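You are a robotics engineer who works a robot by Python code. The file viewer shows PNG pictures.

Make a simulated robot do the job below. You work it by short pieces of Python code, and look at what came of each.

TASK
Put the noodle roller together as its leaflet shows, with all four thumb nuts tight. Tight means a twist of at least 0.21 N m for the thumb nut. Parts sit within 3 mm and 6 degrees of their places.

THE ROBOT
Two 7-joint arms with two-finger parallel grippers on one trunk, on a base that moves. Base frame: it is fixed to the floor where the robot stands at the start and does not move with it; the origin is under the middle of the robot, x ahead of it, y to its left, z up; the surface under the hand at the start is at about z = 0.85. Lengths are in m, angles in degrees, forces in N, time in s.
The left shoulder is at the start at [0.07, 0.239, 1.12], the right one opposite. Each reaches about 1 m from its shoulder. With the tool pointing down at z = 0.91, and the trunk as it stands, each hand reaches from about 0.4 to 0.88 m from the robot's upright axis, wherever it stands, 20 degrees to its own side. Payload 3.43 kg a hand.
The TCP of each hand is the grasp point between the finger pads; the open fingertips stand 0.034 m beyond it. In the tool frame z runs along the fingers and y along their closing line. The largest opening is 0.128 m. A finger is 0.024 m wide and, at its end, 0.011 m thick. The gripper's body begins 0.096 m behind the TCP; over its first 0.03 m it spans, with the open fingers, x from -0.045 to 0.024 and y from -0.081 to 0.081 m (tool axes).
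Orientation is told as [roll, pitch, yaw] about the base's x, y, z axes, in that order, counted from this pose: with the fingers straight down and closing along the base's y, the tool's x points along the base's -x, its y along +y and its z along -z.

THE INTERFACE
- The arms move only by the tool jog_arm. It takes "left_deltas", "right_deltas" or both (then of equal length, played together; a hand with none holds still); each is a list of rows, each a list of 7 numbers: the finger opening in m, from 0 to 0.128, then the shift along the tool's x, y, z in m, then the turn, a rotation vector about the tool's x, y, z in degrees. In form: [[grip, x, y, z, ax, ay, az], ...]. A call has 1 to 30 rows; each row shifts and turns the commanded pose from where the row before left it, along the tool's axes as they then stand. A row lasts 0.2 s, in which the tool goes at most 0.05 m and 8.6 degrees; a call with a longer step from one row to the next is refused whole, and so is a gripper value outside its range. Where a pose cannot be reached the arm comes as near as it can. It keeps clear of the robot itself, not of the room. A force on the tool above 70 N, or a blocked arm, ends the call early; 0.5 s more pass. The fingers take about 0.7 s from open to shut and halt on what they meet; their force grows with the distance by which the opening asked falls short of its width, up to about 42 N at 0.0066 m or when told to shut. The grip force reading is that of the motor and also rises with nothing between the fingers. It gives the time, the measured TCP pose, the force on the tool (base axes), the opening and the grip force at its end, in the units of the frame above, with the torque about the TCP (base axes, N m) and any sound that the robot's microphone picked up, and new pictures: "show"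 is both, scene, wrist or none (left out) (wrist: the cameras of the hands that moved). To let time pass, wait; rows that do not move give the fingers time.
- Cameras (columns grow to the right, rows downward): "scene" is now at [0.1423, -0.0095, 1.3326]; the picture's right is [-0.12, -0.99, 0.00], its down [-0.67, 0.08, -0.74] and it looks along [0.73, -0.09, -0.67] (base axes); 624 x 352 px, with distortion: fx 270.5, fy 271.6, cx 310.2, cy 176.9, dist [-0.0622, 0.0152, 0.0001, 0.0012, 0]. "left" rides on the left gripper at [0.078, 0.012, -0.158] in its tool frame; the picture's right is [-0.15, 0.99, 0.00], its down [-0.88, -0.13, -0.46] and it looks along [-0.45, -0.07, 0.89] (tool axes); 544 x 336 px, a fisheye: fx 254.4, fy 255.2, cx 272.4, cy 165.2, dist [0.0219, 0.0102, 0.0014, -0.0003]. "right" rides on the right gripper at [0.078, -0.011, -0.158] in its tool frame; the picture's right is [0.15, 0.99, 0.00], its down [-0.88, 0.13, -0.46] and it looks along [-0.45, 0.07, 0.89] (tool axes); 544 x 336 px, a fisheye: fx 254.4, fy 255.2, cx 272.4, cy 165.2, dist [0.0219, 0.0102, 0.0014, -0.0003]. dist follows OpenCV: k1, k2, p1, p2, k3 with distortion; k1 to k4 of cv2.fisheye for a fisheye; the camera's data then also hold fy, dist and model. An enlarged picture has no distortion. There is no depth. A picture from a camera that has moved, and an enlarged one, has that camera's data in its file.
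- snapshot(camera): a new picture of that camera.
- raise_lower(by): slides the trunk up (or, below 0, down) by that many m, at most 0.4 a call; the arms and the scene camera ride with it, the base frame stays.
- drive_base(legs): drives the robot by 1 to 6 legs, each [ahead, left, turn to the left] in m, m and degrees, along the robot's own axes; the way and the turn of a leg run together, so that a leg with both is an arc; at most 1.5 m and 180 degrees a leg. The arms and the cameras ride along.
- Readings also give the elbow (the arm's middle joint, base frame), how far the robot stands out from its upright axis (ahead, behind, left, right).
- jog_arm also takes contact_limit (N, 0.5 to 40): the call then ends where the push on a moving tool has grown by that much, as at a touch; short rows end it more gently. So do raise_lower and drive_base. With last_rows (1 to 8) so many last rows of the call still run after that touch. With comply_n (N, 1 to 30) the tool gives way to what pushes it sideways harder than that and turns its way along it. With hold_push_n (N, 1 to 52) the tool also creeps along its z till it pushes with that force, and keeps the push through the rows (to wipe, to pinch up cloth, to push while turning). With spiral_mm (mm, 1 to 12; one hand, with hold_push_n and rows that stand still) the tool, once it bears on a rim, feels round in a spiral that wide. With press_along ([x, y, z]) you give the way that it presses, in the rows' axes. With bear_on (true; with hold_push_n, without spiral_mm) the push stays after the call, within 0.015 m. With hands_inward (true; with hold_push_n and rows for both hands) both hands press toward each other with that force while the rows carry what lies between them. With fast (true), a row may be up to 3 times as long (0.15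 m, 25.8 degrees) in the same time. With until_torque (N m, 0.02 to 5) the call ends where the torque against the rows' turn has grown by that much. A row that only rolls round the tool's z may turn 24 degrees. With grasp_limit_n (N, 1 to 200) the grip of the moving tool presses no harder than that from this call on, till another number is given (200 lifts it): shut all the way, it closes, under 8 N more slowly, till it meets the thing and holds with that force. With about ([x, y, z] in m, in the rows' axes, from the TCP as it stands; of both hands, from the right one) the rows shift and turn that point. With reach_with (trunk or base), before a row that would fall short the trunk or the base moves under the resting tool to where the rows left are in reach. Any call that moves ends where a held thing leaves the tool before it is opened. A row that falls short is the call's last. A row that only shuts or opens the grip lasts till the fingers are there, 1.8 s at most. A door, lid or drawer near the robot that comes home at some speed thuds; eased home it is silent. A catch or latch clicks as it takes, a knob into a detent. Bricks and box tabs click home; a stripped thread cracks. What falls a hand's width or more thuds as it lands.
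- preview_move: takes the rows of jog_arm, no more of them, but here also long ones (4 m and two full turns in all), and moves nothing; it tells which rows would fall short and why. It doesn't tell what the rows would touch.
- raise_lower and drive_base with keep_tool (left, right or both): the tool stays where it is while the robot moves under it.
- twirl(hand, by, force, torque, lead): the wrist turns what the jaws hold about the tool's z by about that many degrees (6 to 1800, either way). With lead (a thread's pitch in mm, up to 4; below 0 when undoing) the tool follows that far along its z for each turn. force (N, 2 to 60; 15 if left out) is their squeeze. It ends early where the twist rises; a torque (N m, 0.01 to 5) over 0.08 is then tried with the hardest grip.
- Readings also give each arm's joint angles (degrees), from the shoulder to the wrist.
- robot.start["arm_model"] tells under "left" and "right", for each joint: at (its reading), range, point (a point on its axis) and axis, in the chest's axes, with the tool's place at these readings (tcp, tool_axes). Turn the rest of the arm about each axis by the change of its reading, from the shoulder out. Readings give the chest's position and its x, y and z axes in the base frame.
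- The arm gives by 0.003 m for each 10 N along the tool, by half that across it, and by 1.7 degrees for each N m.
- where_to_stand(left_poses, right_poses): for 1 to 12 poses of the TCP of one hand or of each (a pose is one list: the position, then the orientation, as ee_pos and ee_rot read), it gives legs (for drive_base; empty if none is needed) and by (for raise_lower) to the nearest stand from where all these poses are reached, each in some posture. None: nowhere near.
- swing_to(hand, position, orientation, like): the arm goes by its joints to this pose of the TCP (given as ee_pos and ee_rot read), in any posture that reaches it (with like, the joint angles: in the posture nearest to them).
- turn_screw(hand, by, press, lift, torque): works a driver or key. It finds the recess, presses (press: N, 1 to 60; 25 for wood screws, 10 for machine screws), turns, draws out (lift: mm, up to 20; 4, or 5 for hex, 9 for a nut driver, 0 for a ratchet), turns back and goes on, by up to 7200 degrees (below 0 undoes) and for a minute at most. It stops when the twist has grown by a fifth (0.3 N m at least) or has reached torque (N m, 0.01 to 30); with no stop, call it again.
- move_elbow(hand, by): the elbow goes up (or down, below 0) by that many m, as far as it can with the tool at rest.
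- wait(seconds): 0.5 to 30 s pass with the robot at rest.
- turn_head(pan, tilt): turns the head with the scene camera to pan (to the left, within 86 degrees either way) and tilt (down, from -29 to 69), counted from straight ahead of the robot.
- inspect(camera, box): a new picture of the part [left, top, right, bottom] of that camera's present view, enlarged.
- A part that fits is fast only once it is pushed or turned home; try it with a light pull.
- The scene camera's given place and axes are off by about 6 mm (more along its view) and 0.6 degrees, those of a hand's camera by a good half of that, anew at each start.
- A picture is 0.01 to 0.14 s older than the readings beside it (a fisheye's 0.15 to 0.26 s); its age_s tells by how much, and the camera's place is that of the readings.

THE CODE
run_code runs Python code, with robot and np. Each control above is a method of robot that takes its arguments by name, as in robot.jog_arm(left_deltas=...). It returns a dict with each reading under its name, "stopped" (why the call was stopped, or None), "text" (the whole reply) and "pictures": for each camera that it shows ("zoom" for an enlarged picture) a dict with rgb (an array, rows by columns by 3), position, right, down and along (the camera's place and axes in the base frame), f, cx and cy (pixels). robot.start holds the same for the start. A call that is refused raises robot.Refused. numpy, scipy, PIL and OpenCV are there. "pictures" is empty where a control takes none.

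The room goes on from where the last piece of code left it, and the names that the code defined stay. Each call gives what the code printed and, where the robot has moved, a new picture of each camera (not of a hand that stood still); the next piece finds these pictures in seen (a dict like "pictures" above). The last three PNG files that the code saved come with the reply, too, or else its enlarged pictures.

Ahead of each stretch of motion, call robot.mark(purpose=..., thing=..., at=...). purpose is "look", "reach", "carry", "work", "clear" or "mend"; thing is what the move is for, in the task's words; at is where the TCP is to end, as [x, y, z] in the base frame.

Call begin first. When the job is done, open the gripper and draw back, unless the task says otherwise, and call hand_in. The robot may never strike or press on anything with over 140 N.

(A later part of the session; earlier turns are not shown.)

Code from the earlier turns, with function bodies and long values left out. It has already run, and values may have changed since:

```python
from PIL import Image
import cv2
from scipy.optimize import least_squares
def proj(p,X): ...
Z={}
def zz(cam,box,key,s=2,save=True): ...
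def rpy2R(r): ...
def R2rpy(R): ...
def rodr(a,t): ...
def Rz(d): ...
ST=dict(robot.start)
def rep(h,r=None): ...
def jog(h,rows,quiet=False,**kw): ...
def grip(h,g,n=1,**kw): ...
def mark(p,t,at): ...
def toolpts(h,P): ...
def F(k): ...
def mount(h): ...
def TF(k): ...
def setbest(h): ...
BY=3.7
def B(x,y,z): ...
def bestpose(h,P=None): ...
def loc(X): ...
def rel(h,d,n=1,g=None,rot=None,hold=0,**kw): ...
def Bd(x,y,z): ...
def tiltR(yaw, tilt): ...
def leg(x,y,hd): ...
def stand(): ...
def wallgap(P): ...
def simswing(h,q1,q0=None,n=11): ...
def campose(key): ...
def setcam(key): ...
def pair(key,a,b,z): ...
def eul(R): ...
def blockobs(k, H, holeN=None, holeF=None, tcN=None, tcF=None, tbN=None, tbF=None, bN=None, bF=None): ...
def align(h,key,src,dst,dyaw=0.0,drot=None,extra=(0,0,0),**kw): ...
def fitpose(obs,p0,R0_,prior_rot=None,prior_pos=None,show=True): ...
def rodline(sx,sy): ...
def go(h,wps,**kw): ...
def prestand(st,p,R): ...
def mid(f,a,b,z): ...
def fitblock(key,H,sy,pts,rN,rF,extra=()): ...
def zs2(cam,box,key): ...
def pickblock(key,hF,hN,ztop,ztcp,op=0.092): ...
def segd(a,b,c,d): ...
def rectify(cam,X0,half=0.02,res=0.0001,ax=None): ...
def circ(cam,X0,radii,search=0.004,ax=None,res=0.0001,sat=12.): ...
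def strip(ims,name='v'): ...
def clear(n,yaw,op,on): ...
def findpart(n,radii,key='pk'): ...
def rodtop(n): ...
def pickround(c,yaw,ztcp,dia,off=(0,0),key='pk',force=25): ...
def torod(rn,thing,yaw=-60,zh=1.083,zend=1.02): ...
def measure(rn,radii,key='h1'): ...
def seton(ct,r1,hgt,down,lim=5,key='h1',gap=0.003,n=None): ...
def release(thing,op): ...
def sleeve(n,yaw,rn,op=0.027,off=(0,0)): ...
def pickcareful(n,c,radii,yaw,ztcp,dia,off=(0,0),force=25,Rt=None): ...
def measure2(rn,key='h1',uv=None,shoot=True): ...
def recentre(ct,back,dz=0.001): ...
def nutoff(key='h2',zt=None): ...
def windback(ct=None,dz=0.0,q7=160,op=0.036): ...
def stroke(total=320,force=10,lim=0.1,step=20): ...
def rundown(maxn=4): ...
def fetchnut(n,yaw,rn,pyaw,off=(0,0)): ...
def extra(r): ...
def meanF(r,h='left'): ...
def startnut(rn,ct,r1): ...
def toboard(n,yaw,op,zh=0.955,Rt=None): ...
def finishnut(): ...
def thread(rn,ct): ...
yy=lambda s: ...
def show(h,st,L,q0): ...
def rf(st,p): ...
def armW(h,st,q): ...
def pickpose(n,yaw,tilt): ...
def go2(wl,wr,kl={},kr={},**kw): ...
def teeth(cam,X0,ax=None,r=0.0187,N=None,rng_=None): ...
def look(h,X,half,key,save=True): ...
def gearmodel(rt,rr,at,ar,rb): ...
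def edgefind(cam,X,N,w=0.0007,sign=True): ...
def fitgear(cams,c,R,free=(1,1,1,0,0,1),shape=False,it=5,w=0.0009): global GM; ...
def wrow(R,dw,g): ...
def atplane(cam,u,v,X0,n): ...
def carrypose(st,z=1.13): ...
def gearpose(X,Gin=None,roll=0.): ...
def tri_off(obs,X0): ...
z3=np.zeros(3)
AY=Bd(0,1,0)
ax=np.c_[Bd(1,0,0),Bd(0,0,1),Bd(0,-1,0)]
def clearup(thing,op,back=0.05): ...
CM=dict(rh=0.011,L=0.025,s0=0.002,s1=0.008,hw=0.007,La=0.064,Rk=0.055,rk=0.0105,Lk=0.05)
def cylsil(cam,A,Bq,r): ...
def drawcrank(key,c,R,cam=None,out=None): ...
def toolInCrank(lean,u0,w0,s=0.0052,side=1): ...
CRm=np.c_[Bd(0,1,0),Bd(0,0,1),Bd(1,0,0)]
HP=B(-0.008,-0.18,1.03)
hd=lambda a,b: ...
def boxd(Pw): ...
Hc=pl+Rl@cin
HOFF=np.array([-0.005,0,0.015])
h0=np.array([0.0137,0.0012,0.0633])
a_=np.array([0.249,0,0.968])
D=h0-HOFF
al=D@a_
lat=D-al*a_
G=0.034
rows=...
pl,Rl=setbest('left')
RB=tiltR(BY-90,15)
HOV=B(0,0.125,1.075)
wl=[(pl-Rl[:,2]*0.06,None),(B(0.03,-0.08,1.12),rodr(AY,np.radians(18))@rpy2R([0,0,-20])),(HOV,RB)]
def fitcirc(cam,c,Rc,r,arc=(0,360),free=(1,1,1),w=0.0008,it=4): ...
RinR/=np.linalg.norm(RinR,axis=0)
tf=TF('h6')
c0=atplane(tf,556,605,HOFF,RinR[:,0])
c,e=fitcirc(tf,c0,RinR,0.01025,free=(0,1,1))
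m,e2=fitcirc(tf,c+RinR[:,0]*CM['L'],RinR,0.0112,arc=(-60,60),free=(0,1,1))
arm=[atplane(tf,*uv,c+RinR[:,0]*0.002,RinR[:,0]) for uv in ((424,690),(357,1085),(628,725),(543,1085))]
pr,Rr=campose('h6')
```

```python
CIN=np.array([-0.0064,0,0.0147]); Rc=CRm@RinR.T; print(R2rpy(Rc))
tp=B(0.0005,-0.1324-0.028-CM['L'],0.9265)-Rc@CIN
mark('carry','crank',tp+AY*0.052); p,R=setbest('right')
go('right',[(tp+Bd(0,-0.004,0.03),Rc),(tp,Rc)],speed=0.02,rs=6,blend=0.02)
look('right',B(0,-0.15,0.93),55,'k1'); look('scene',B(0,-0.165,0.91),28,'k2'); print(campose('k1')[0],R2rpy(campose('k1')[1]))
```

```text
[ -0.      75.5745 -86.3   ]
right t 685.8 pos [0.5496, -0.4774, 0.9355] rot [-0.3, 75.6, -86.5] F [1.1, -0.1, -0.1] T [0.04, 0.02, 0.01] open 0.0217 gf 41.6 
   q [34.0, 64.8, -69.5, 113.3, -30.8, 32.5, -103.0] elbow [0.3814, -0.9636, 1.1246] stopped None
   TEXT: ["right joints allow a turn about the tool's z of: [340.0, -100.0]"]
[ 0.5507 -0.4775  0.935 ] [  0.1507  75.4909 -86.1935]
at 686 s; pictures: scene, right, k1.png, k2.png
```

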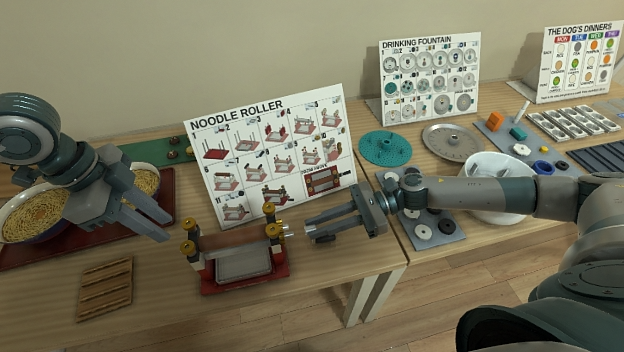

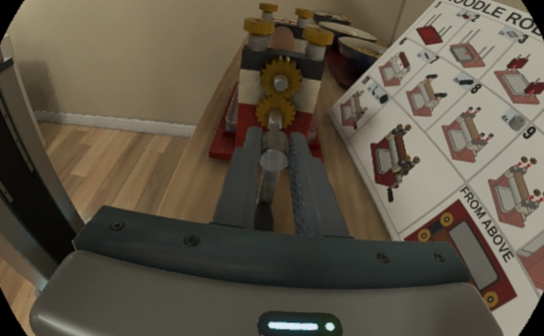

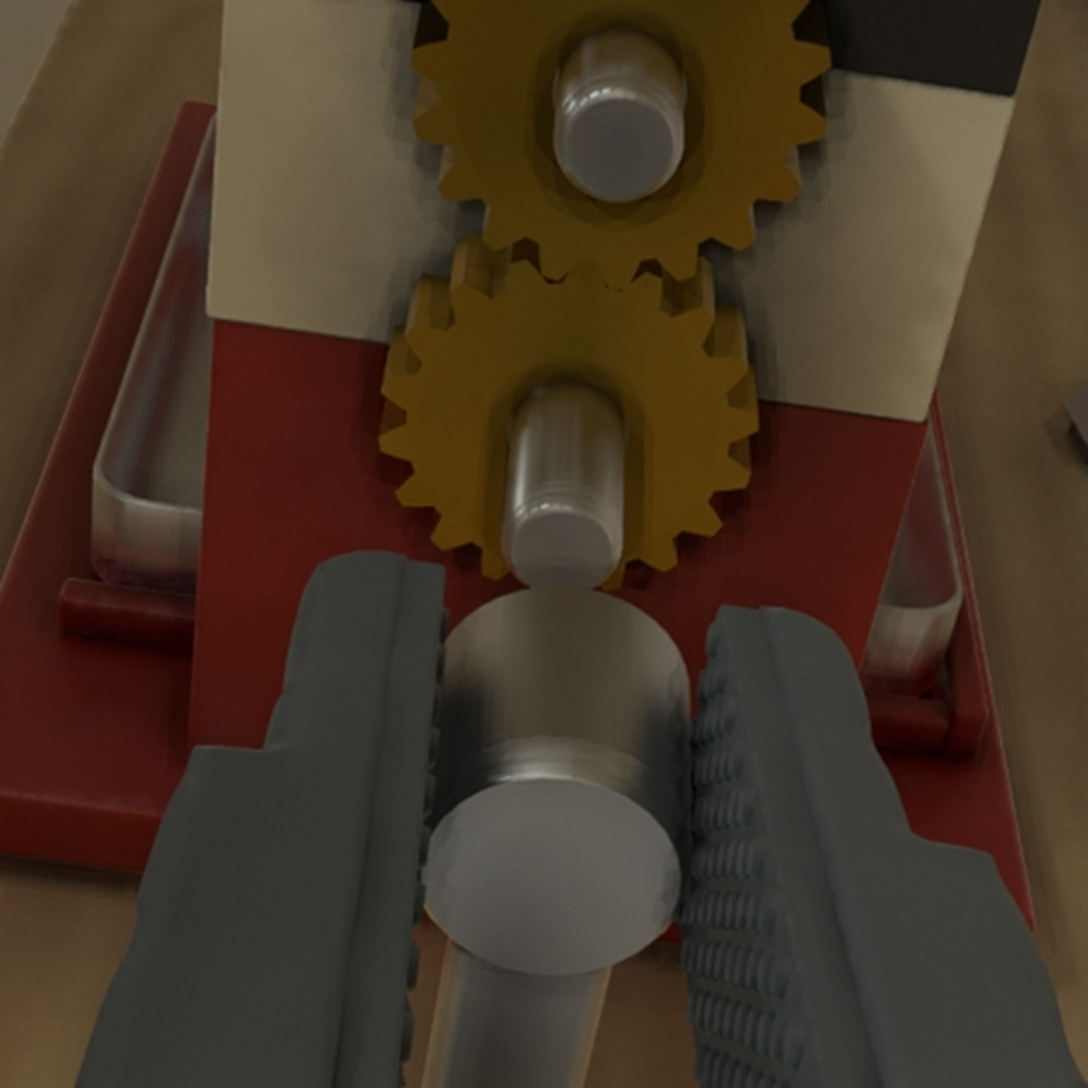

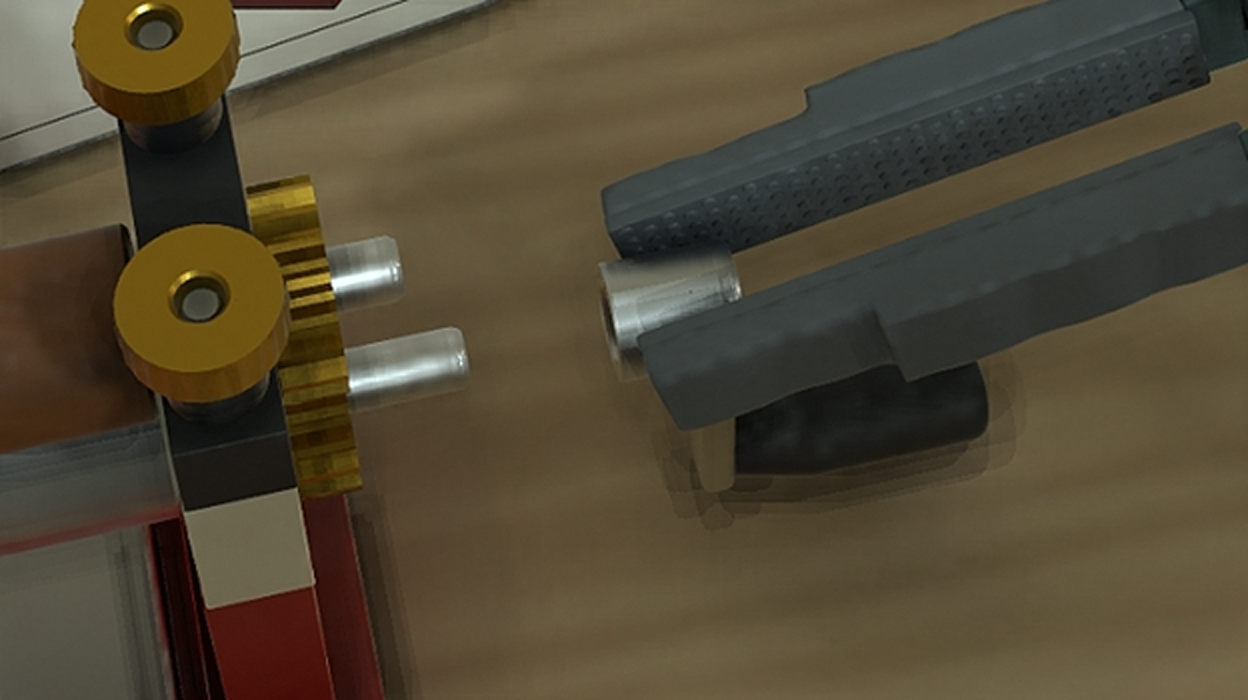

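```python
Lo2,e=tri_off([('k1',z3,(562,552)),('k2',z3,(465,351.5))],B(0,-0.1324,0.925)); print('lower',loc(Lo2),e)
Mo,e=tri_off([('k1',-AY*CM['L'],(552.5,877)),('k2',z3,(611,322))],B(0,-0.16,0.926)); print('mouth',loc(Mo),e)
p,R=campose('k1'); mi=loc(p+R@(CIN+RinR[:,0]*CM['L'])); print('mouth by in-hand',mi,'axis',Rz(-BY)@R@RinR[:,0])
c2,sc,im2=circ(F('k1'),Lo2,[0.0049],search=0.0015,ax=ax); print(loc(c2),sc)
c3,sc,im3=circ(F('k1'),Mo-AY*CM['L'],[0.0102],search=0.0015,ax=ax); print(loc(c3),sc); strip([im2,im3])
d1=loc(Lo2)-loc(Mo); d2=loc(c2)-loc(c3)-[0,CM['L'],0]; d3=loc(c2)-mi; print(d1,d2,d3); d=(d1+d2+d3)/3
p,R=setcam('k1')
go('right',[(p+Bd(d[0],0.012,d[2]),R),(p+Bd(d[0],d[1]-0.003,d[2]),R)],speed=0.012)
look('right',B(0,-0.13,0.93),50,'k3'); look('scene',B(0,-0.135,0.925),14,'k4'); p,R=campose('k3'); print(loc(p+R@(CIN+RinR[:,0]*CM['L'])),R2rpy(R))
```

```text
lower [ 0.0024 -0.1324  0.9214] [ 0.54 -0.23  0.25  0.52]
mouth [ 0.0015 -0.1606  0.9245] [-0.56  0.26 -0.34 -0.58]
mouth by in-hand [ 0.0019 -0.161   0.9251] axis [ 0.0007  1.     -0.0015]
[ 0.0018 -0.1324  0.9208] 2.0098307132720947
[ 0.0018 -0.1862  0.9246] 2.5233209133148193
[ 0.0009  0.0282 -0.0031] [ 0.      0.0282 -0.0038] [-0.      0.0286 -0.0043]
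right t 687.4 pos [0.5488, -0.4518, 0.9325] rot [-0.3, 75.5, -86.5] F [-0.1, -0.5, -0.3] T [0.04, 0.0, 0.02] open 0.0217 gf 42.4 
   q [35.5, 62.1, -71.4, 113.9, -33.7, 29.4, -100.1] elbow [0.3959, -0.9493, 1.1104] stopped None
   TEXT: ["right joints allow a turn about the tool's z of: [340.0, -100.0]"]
[ 0.0009 -0.1349  0.9229] [ -0.137   75.6091 -86.3933]
at 687 s; pictures: scene, right, v.png, k3.png, k4.png
```

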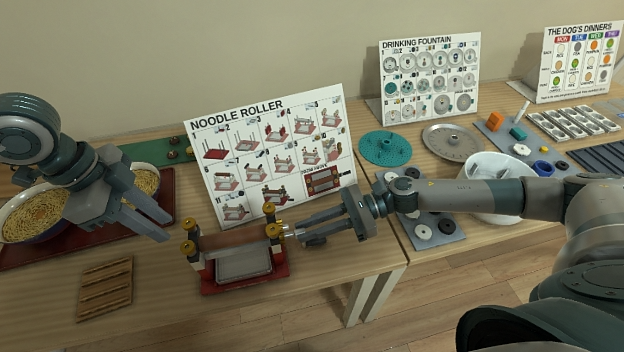

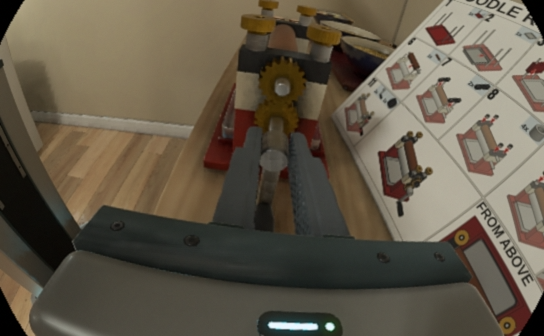

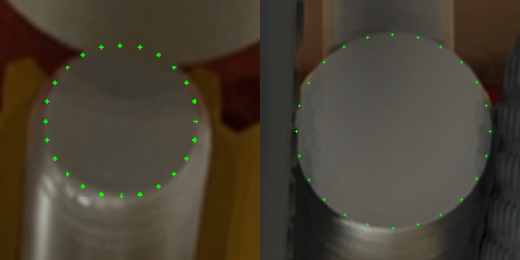

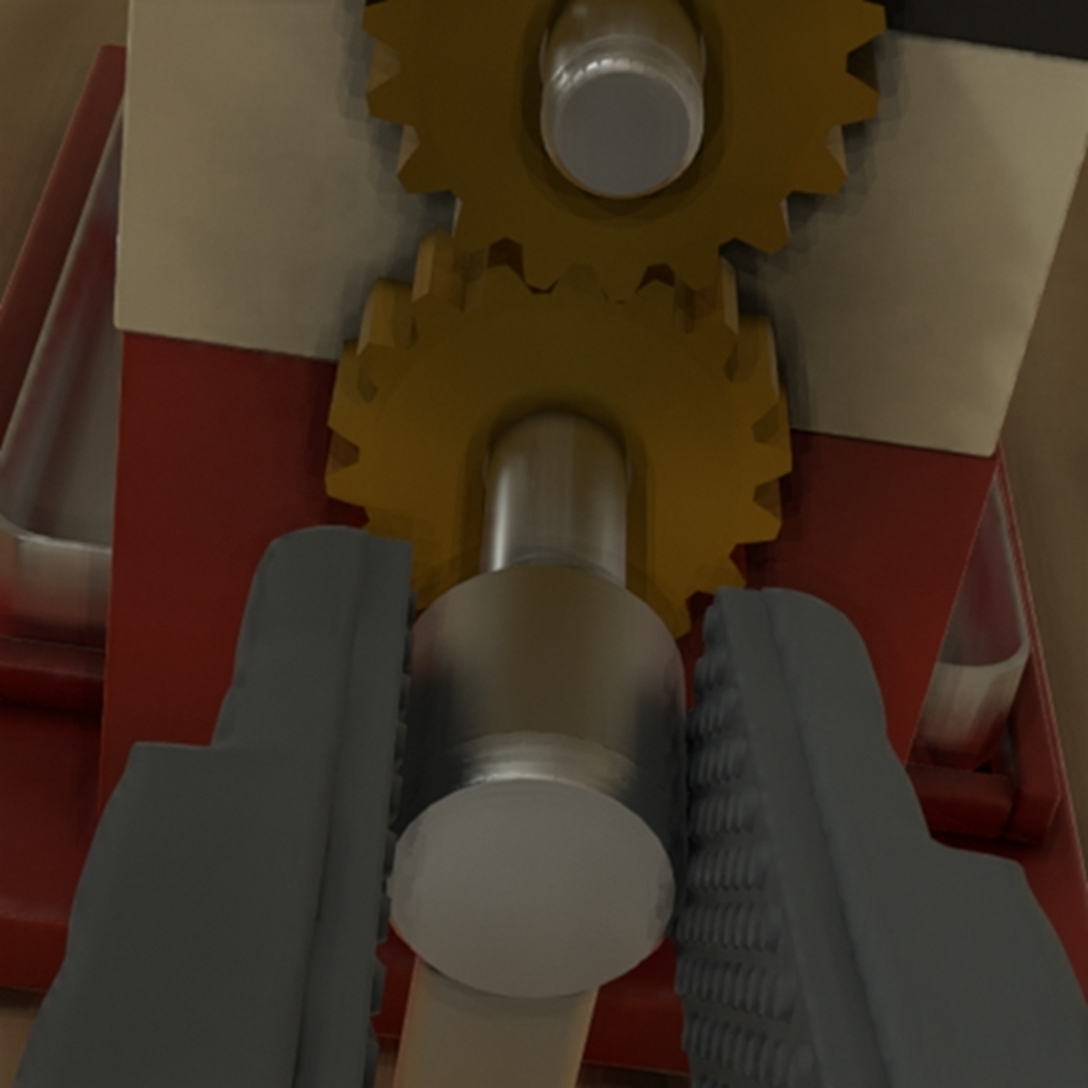

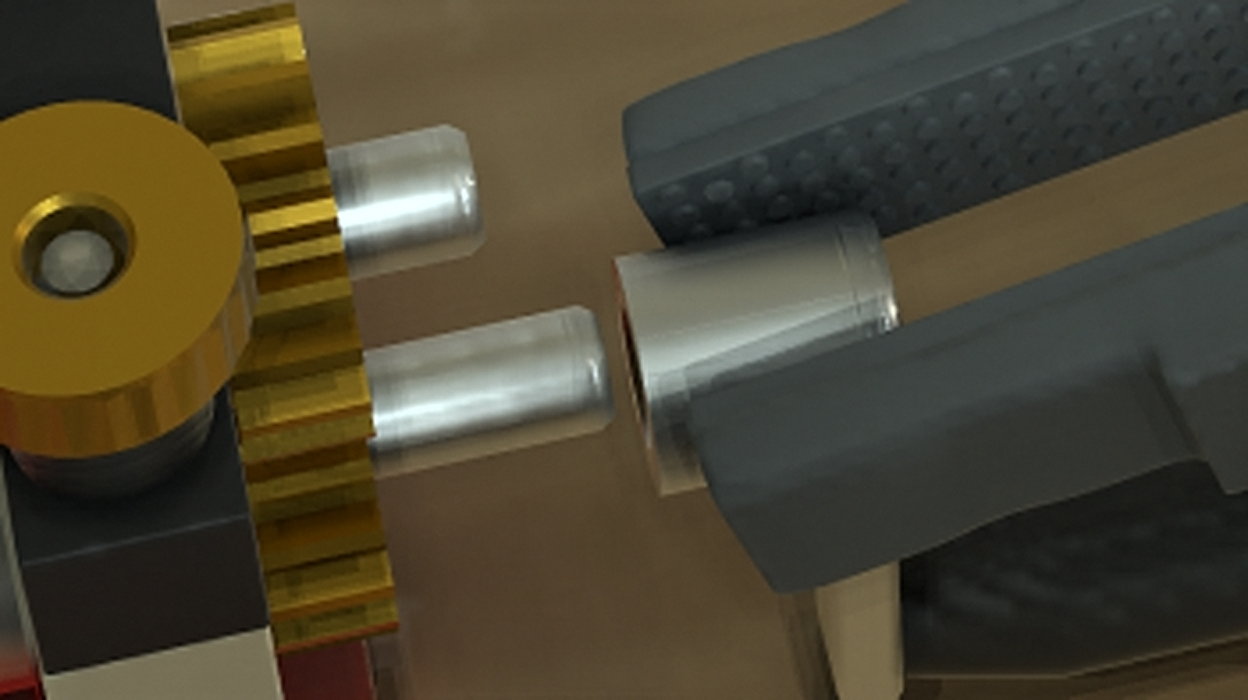

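```python
f3=F('k3'); c2,sc,im2=circ(f3,B(0.001,-0.1220,0.961),[0.0049],search=0.003,ax=ax); print('upper',loc(c2),sc)
c3,sc,im3=circ(f3,B(0.001,-0.1349-CM['L'],0.923),[0.0102],search=0.002,ax=ax); print('closed end',loc(c3),sc); strip([im2,im3])
print('shaft edges',loc(atplane(f3,483,545,B(0,0,0.924),np.array([0,0,1.]))),loc(atplane(f3,626,560,B(0,0,0.924),np.array([0,0,1.]))))
f4=F('k4'); nx=Bd(1,0,0)
print('scene: upper',loc(atplane(f4,477,184,B(0.001,0,0),nx)),'lower',loc(atplane(f4,603.5,366,B(0.001,0,0),nx)),'mouth',loc(atplane(f4,637,376.5,B(0.001,0,0),nx)))
o=np.array(f4['position']); print(loc(o))
```

```text
upper [ 0.0005 -0.122   0.9631] 2.65268611907959
closed end [ 0.0009 -0.1605  0.9227] 2.6767630577087402
shaft edges [-0.0045 -0.1183  0.924 ] [ 0.0076 -0.1175  0.924 ]
scene: upper [ 0.001 -0.122  0.96 ] lower [ 0.001  -0.1319  0.9229] mouth [ 0.001  -0.135   0.9196]
[-0.3279 -0.0973  1.4938]
at 687 s; pictures: v.png
```

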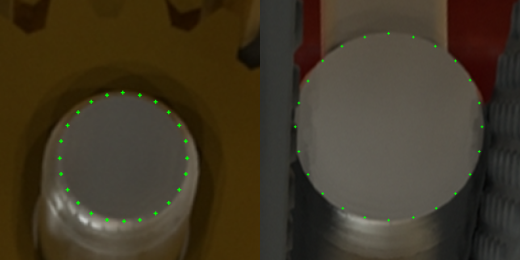

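```python
p,R=setcam('k3')
jog('right',[wrow(R,Bd(-0.0001,0.0004,0.0016),0.0)]*2+[[0.0,0,0,0,0,0,0]])
look('right',B(0,-0.13,0.93),50,'k3',save=False); look('scene',B(0,-0.135,0.925),14,'k4'); p,R=campose('k3'); print(loc(p+R@(CIN+RinR[:,0]*CM['L'])),R2rpy(R),Z['k3'].get('age_s'))
f3=F('k3'); c2,sc,im2=circ(f3,B(0.001,-0.1220,0.962),[0.0049],search=0.003,ax=ax); print('upper',loc(c2),sc)
c3,sc,im3=circ(f3,p+R@CIN,[0.0102],search=0.002,ax=ax); print('closed end',loc(c3),sc, loc(c2)-loc(c3)-[0,0,0.0371])
```

```text
right t 688.3 pos [0.5495, -0.4527, 0.9353] rot [0.0, 75.6, -86.3] F [0.5, 0.1, -0.3] T [0.01, 0.0, 0.0] open 0.0217 gf 42.9 
   q [35.9, 62.3, -71.5, 114.1, -33.8, 29.4, -99.7] elbow [0.394, -0.9513, 1.1157] stopped None
   TEXT: ["right joints allow a turn about the tool's z of: [340.0, -100.0]"]
[ 0.0024 -0.1351  0.9256] [  0.0077  75.507  -86.3589] 0.228
upper [ 0.0008 -0.122   0.9639] 2.6253063678741455
closed end [ 0.0024 -0.1607  0.9255] 2.6881306171417236 [-0.0016  0.0387  0.0013]
at 688 s; pictures: scene, right, k4.png
```

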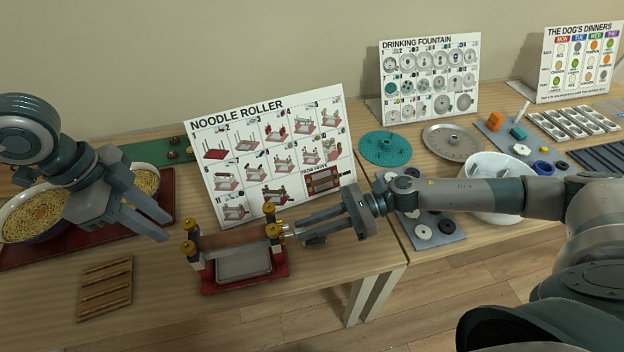

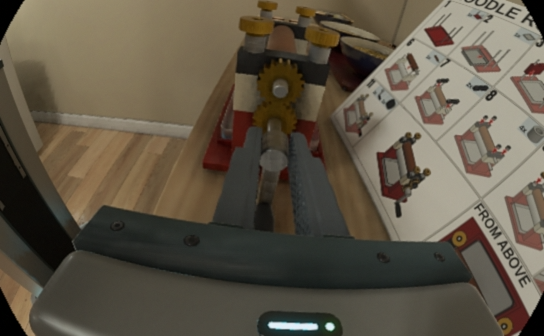

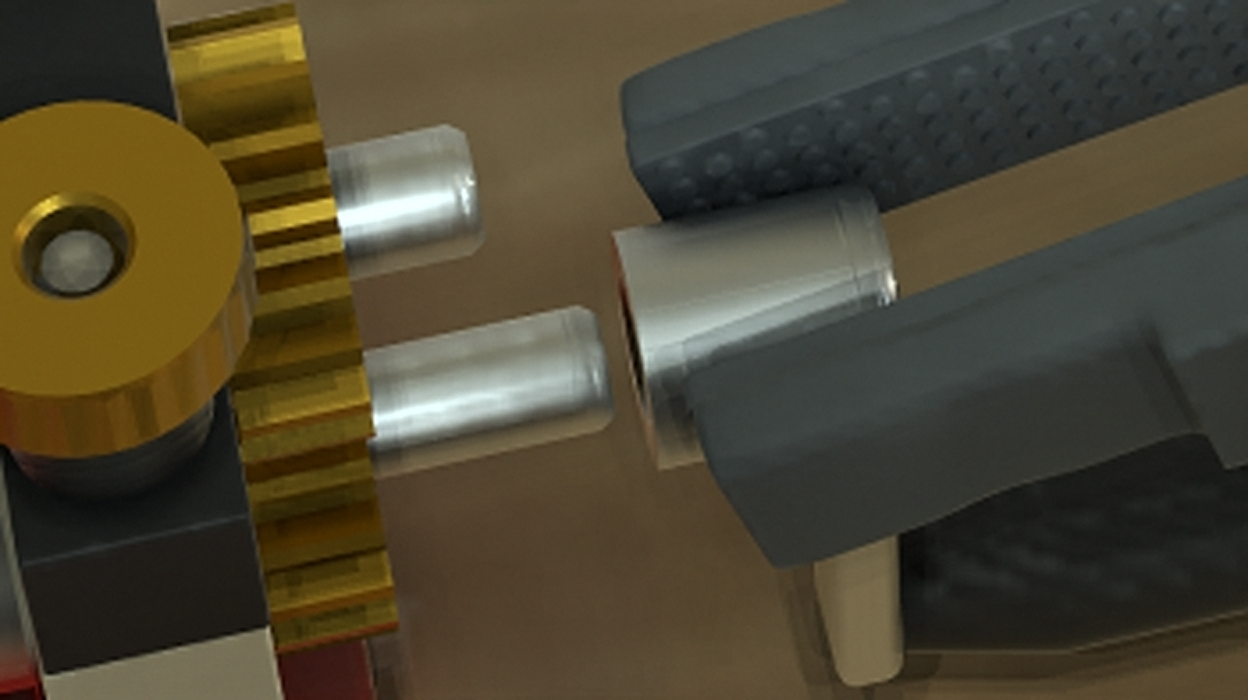

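```python
p,R=setcam('k3'); G=0.0
rows=[wrow(R,Bd(-0.0013,0.0012,0.0005),G)]+[wrow(R,Bd(0,0.0012,0),G)]*4+[wrow(R,Bd(0,0.0025,0),G)]*7+[wrow(R,Bd(0,0.0012,0),G)]*6
r=jog('right',rows,contact_limit=6)
def hubm(key='k3'):
    look('right',B(0,-0.12,0.93),50,key); look('scene',B(0,-0.12,0.925),16,'k4'); p,R=campose(key); print('mouth',loc(p+R@(CIN+RinR[:,0]*CM['L'])),R2rpy(R))
hubm()
```

```text
right t 692.1 pos [0.5467, -0.4289, 0.9365] rot [-0.1, 75.5, -86.3] F [0.1, -0.4, 0.3] T [-0.07, 0.02, 0.04] open 0.0217 gf 42.0 
   q [37.9, 60.0, -73.8, 115.2, -36.9, 26.2, -96.3] elbow [0.4086, -0.9395, 1.1078] stopped stopped in row 17 (right hand): the force on the tool changed by as much as was asked; the commanded pose now lies on the row's line, as far along as the tool got
   TEXT: ["right joints allow a turn about the tool's z of: [350.0, -100.0]", 'heard: snap', "stopped in row 17 (right hand): the force on the tool changed by as much as was asked; the commanded pose now lies on the row's line, as far along as the tool got"]
mouth [ 0.0002 -0.1109  0.9265] [ -0.1666  75.5198 -86.5369]
at 692 s; pictures: scene, right, k3.png, k4.png
```

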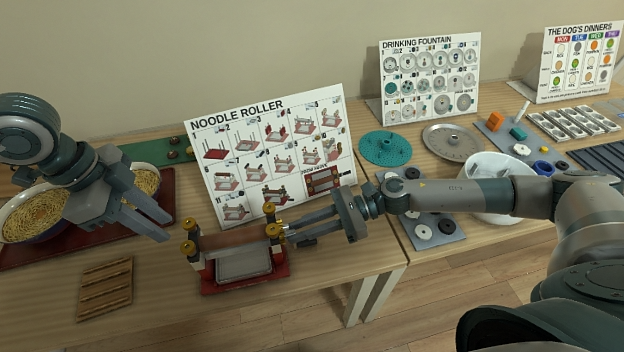

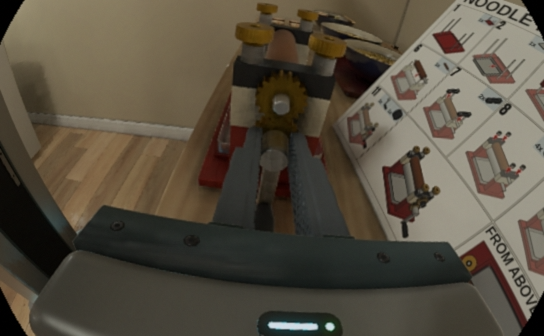

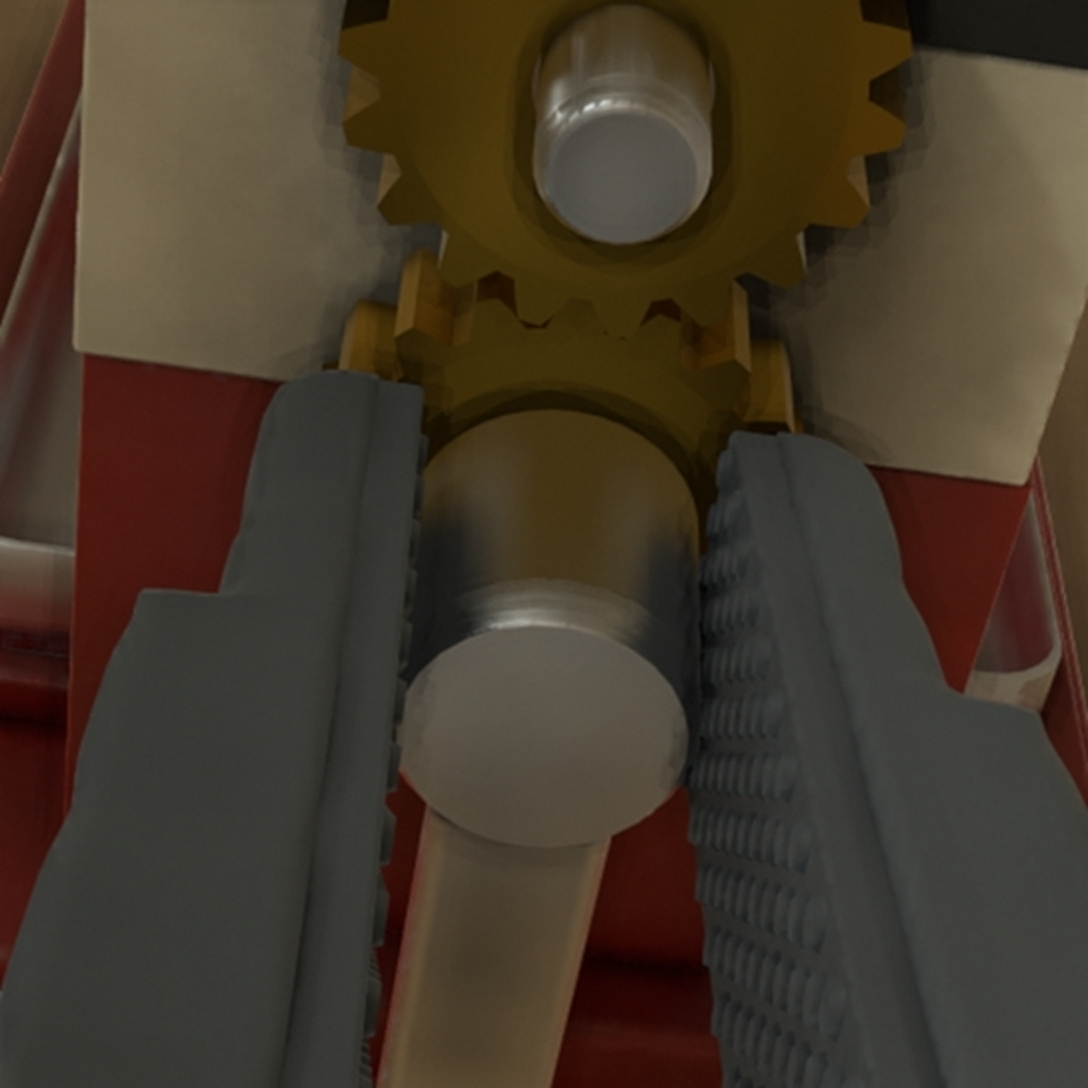

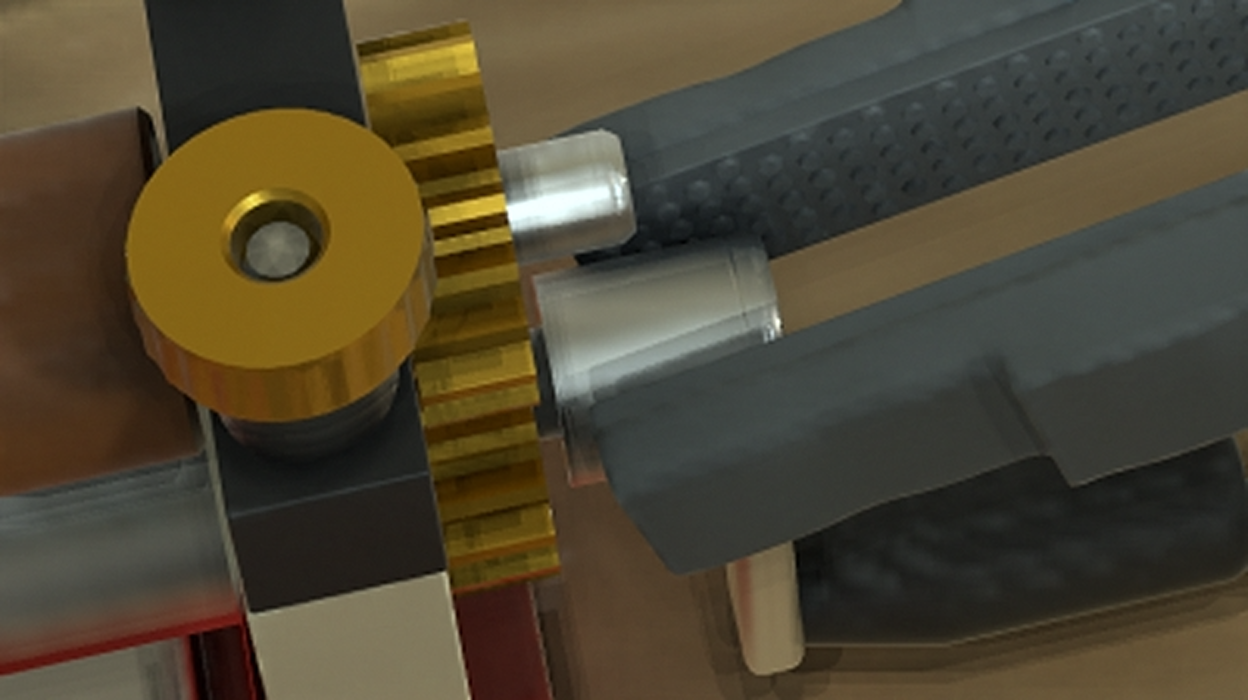

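```python
p,R=setcam('k3'); mark('work','crank',p)
r=jog('right',[wrow(R,Bd(0,-0.0008,0),0.0)]*7,contact_limit=4)
hubm('k5')
```

```text
right t 693.7 pos [0.5472, -0.428, 0.9365] rot [-0.1, 75.5, -86.3] F [1.2, -0.2, -0.7] T [-0.04, 0.0, 0.03] open 0.0217 gf 41.6 
   q [37.8, 60.0, -73.6, 115.2, -36.9, 26.3, -96.3] elbow [0.4071, -0.9392, 1.1055] stopped stopped in row 5 (right hand): the force on the tool changed by as much as was asked; the commanded pose now lies on the row's line, as far along as the tool got
   TEXT: ["right joints allow a turn about the tool's z of: [350.0, -100.0]", "stopped in row 5 (right hand): the force on the tool changed by as much as was asked; the commanded pose now lies on the row's line, as far along as the tool got"]
mouth [ 0.0013 -0.1115  0.9256] [  0.024   75.5153 -86.2679]
at 694 s; pictures: scene, k5.png, k4.png
```

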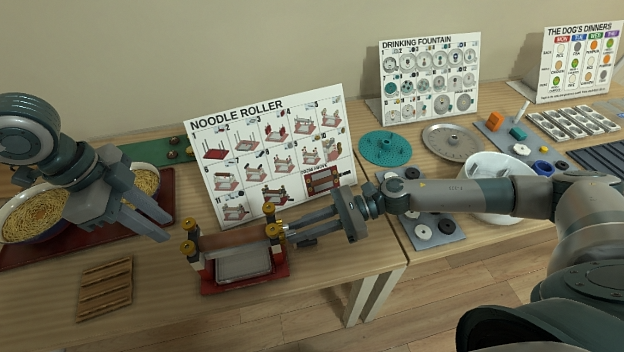

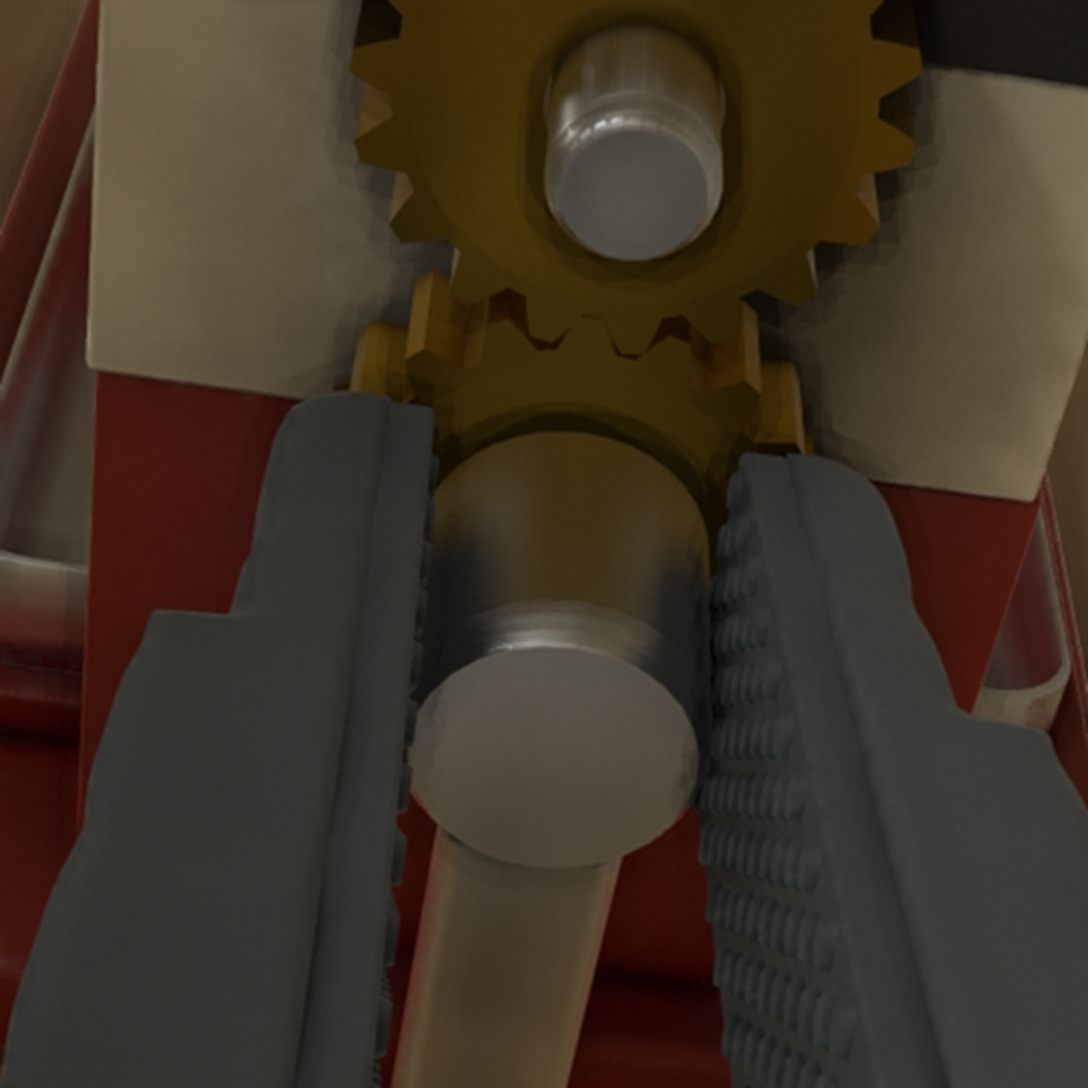

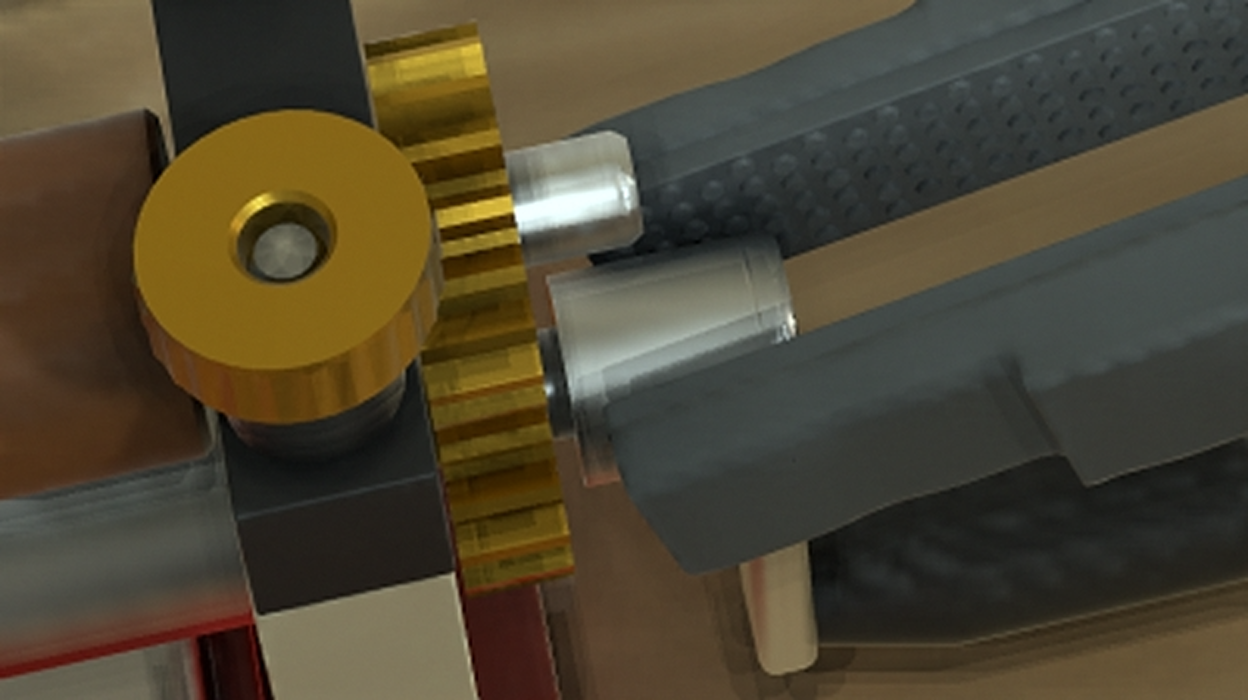

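```python
sn=robot.snapshot(camera='scene')['pictures']['scene']
zz('scene',[300,158,352,200],'tv'); zz('left',[400,140,520,260],'tv2')
```

```text
at 694 s; pictures: tv.png, tv2.png
```

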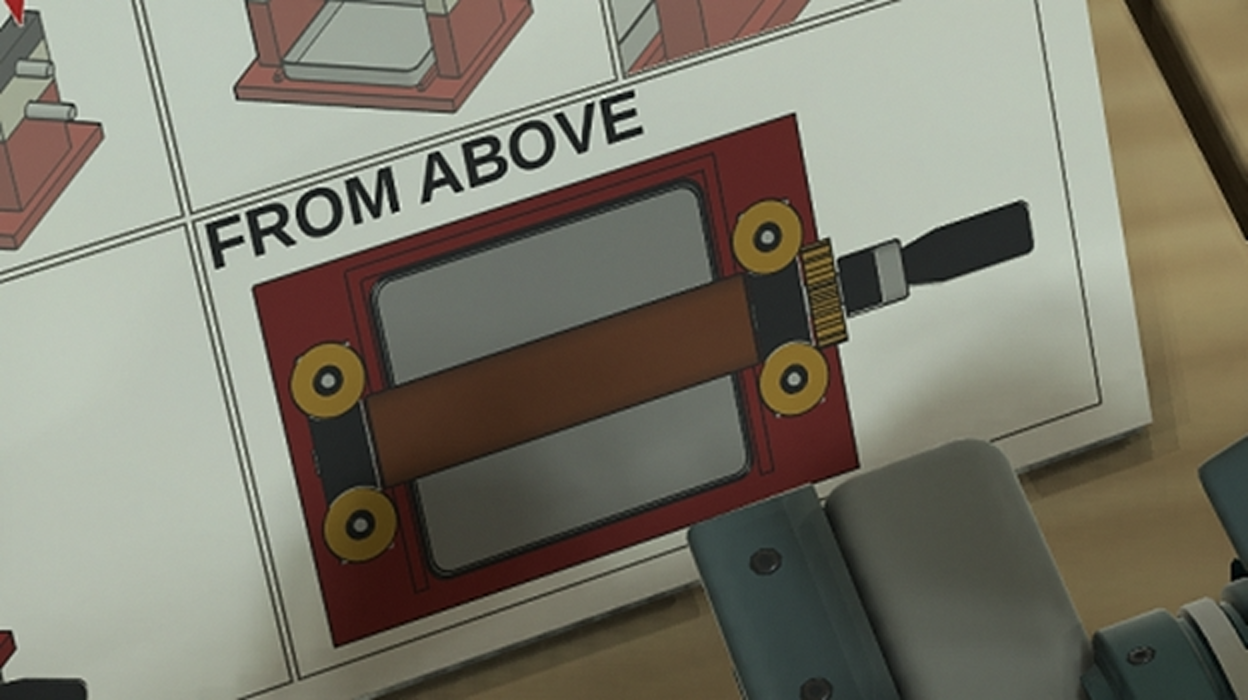

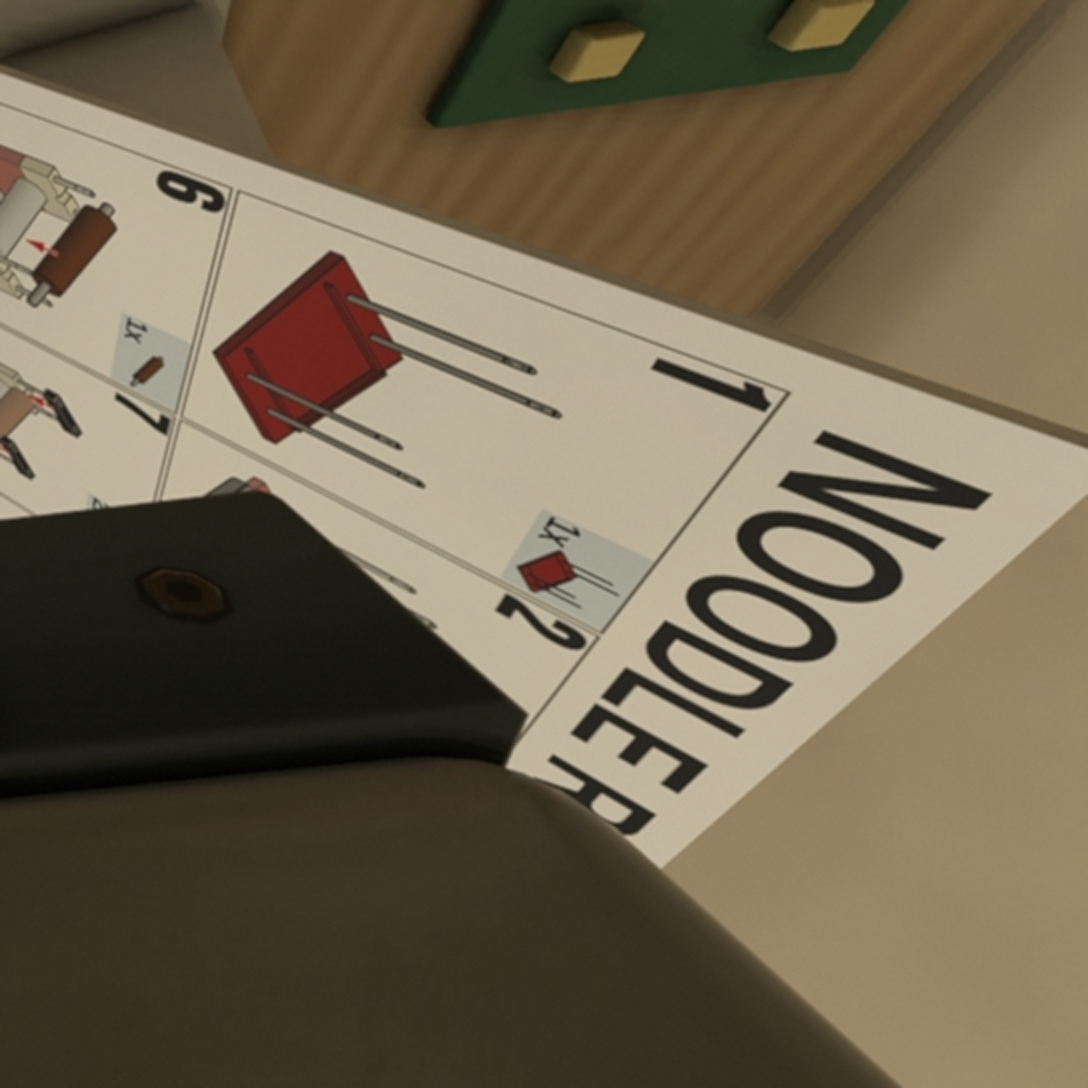

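```python
src=np.float32([[328,380.5],[767.5,236.5],[794,379],[360.5,525]]); dst=np.float32([[-85.8,-28],[85.8,-28],[85.8,28],[-85.8,28]])
Hm=cv2.getPerspectiveTransform(src,(dst-[70,-40])*np.float32(12)) if False else cv2.getPerspectiveTransform(src,np.float32((dst-[70,-40])*12))
im=cv2.warpPerspective(Z['tv']['rgb'],Hm,(1500,960),flags=cv2.INTER_CUBIC)
for x in range(70,195,5):
    cv2.line(im,((x-70)*12,780),((x-70)*12,820),(0,0,255),1); cv2.putText(im,str(x),((x-70)*12-14,845),0,.5,(0,0,255))
g=im[480-60:480+60].astype(float).mean(0).mean(1); dg=np.abs(np.gradient(cv2.GaussianBlur(g[None],(0,0),2)[0]))
from scipy.signal import find_peaks
print([(round(70+i/12,1),round(dg[i],1)) for i in find_peaks(dg,height=1.0)[0]])
Image.fromarray(im).save('a.png')
f4=F('k4'); print('now: mouth',loc(atplane(f4,566,381,B(0.001,0,0),nx)),'closed',loc(atplane(f4,794,330,B(0.001,0,0),nx)))
```

```text
[(np.float64(73.2), np.float64(2.2)), (np.float64(74.4), np.float64(1.7)), (np.float64(75.8), np.float64(1.7)), (np.float64(93.8), np.float64(1.7)), (np.float64(95.2), np.float64(8.5)), (np.float64(96.6), np.float64(9.3)), (np.float64(97.9), np.float64(2.6)), (np.float64(107.8), np.float64(2.2)), (np.float64(109.1), np.float64(4.2)), (np.float64(110.4), np.float64(6.0)), (np.float64(123.8), np.float64(1.2)), (np.float64(125.3), np.float64(7.7)), (np.float64(126.7), np.float64(1.5)), (np.float64(133.6), np.float64(1.0)), (np.float64(135.2), np.float64(7.2)), (np.float64(136.7), np.float64(1.1)), (np.float64(186.4), np.float64(1.6)), (np.float64(188.2), np.float64(10.2)), (np.float64(189.8), np.float64(1.1))]
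now: mouth [ 0.001  -0.1118  0.9231] closed [ 0.001  -0.1372  0.9234]
at 694 s; pictures: a.png
```

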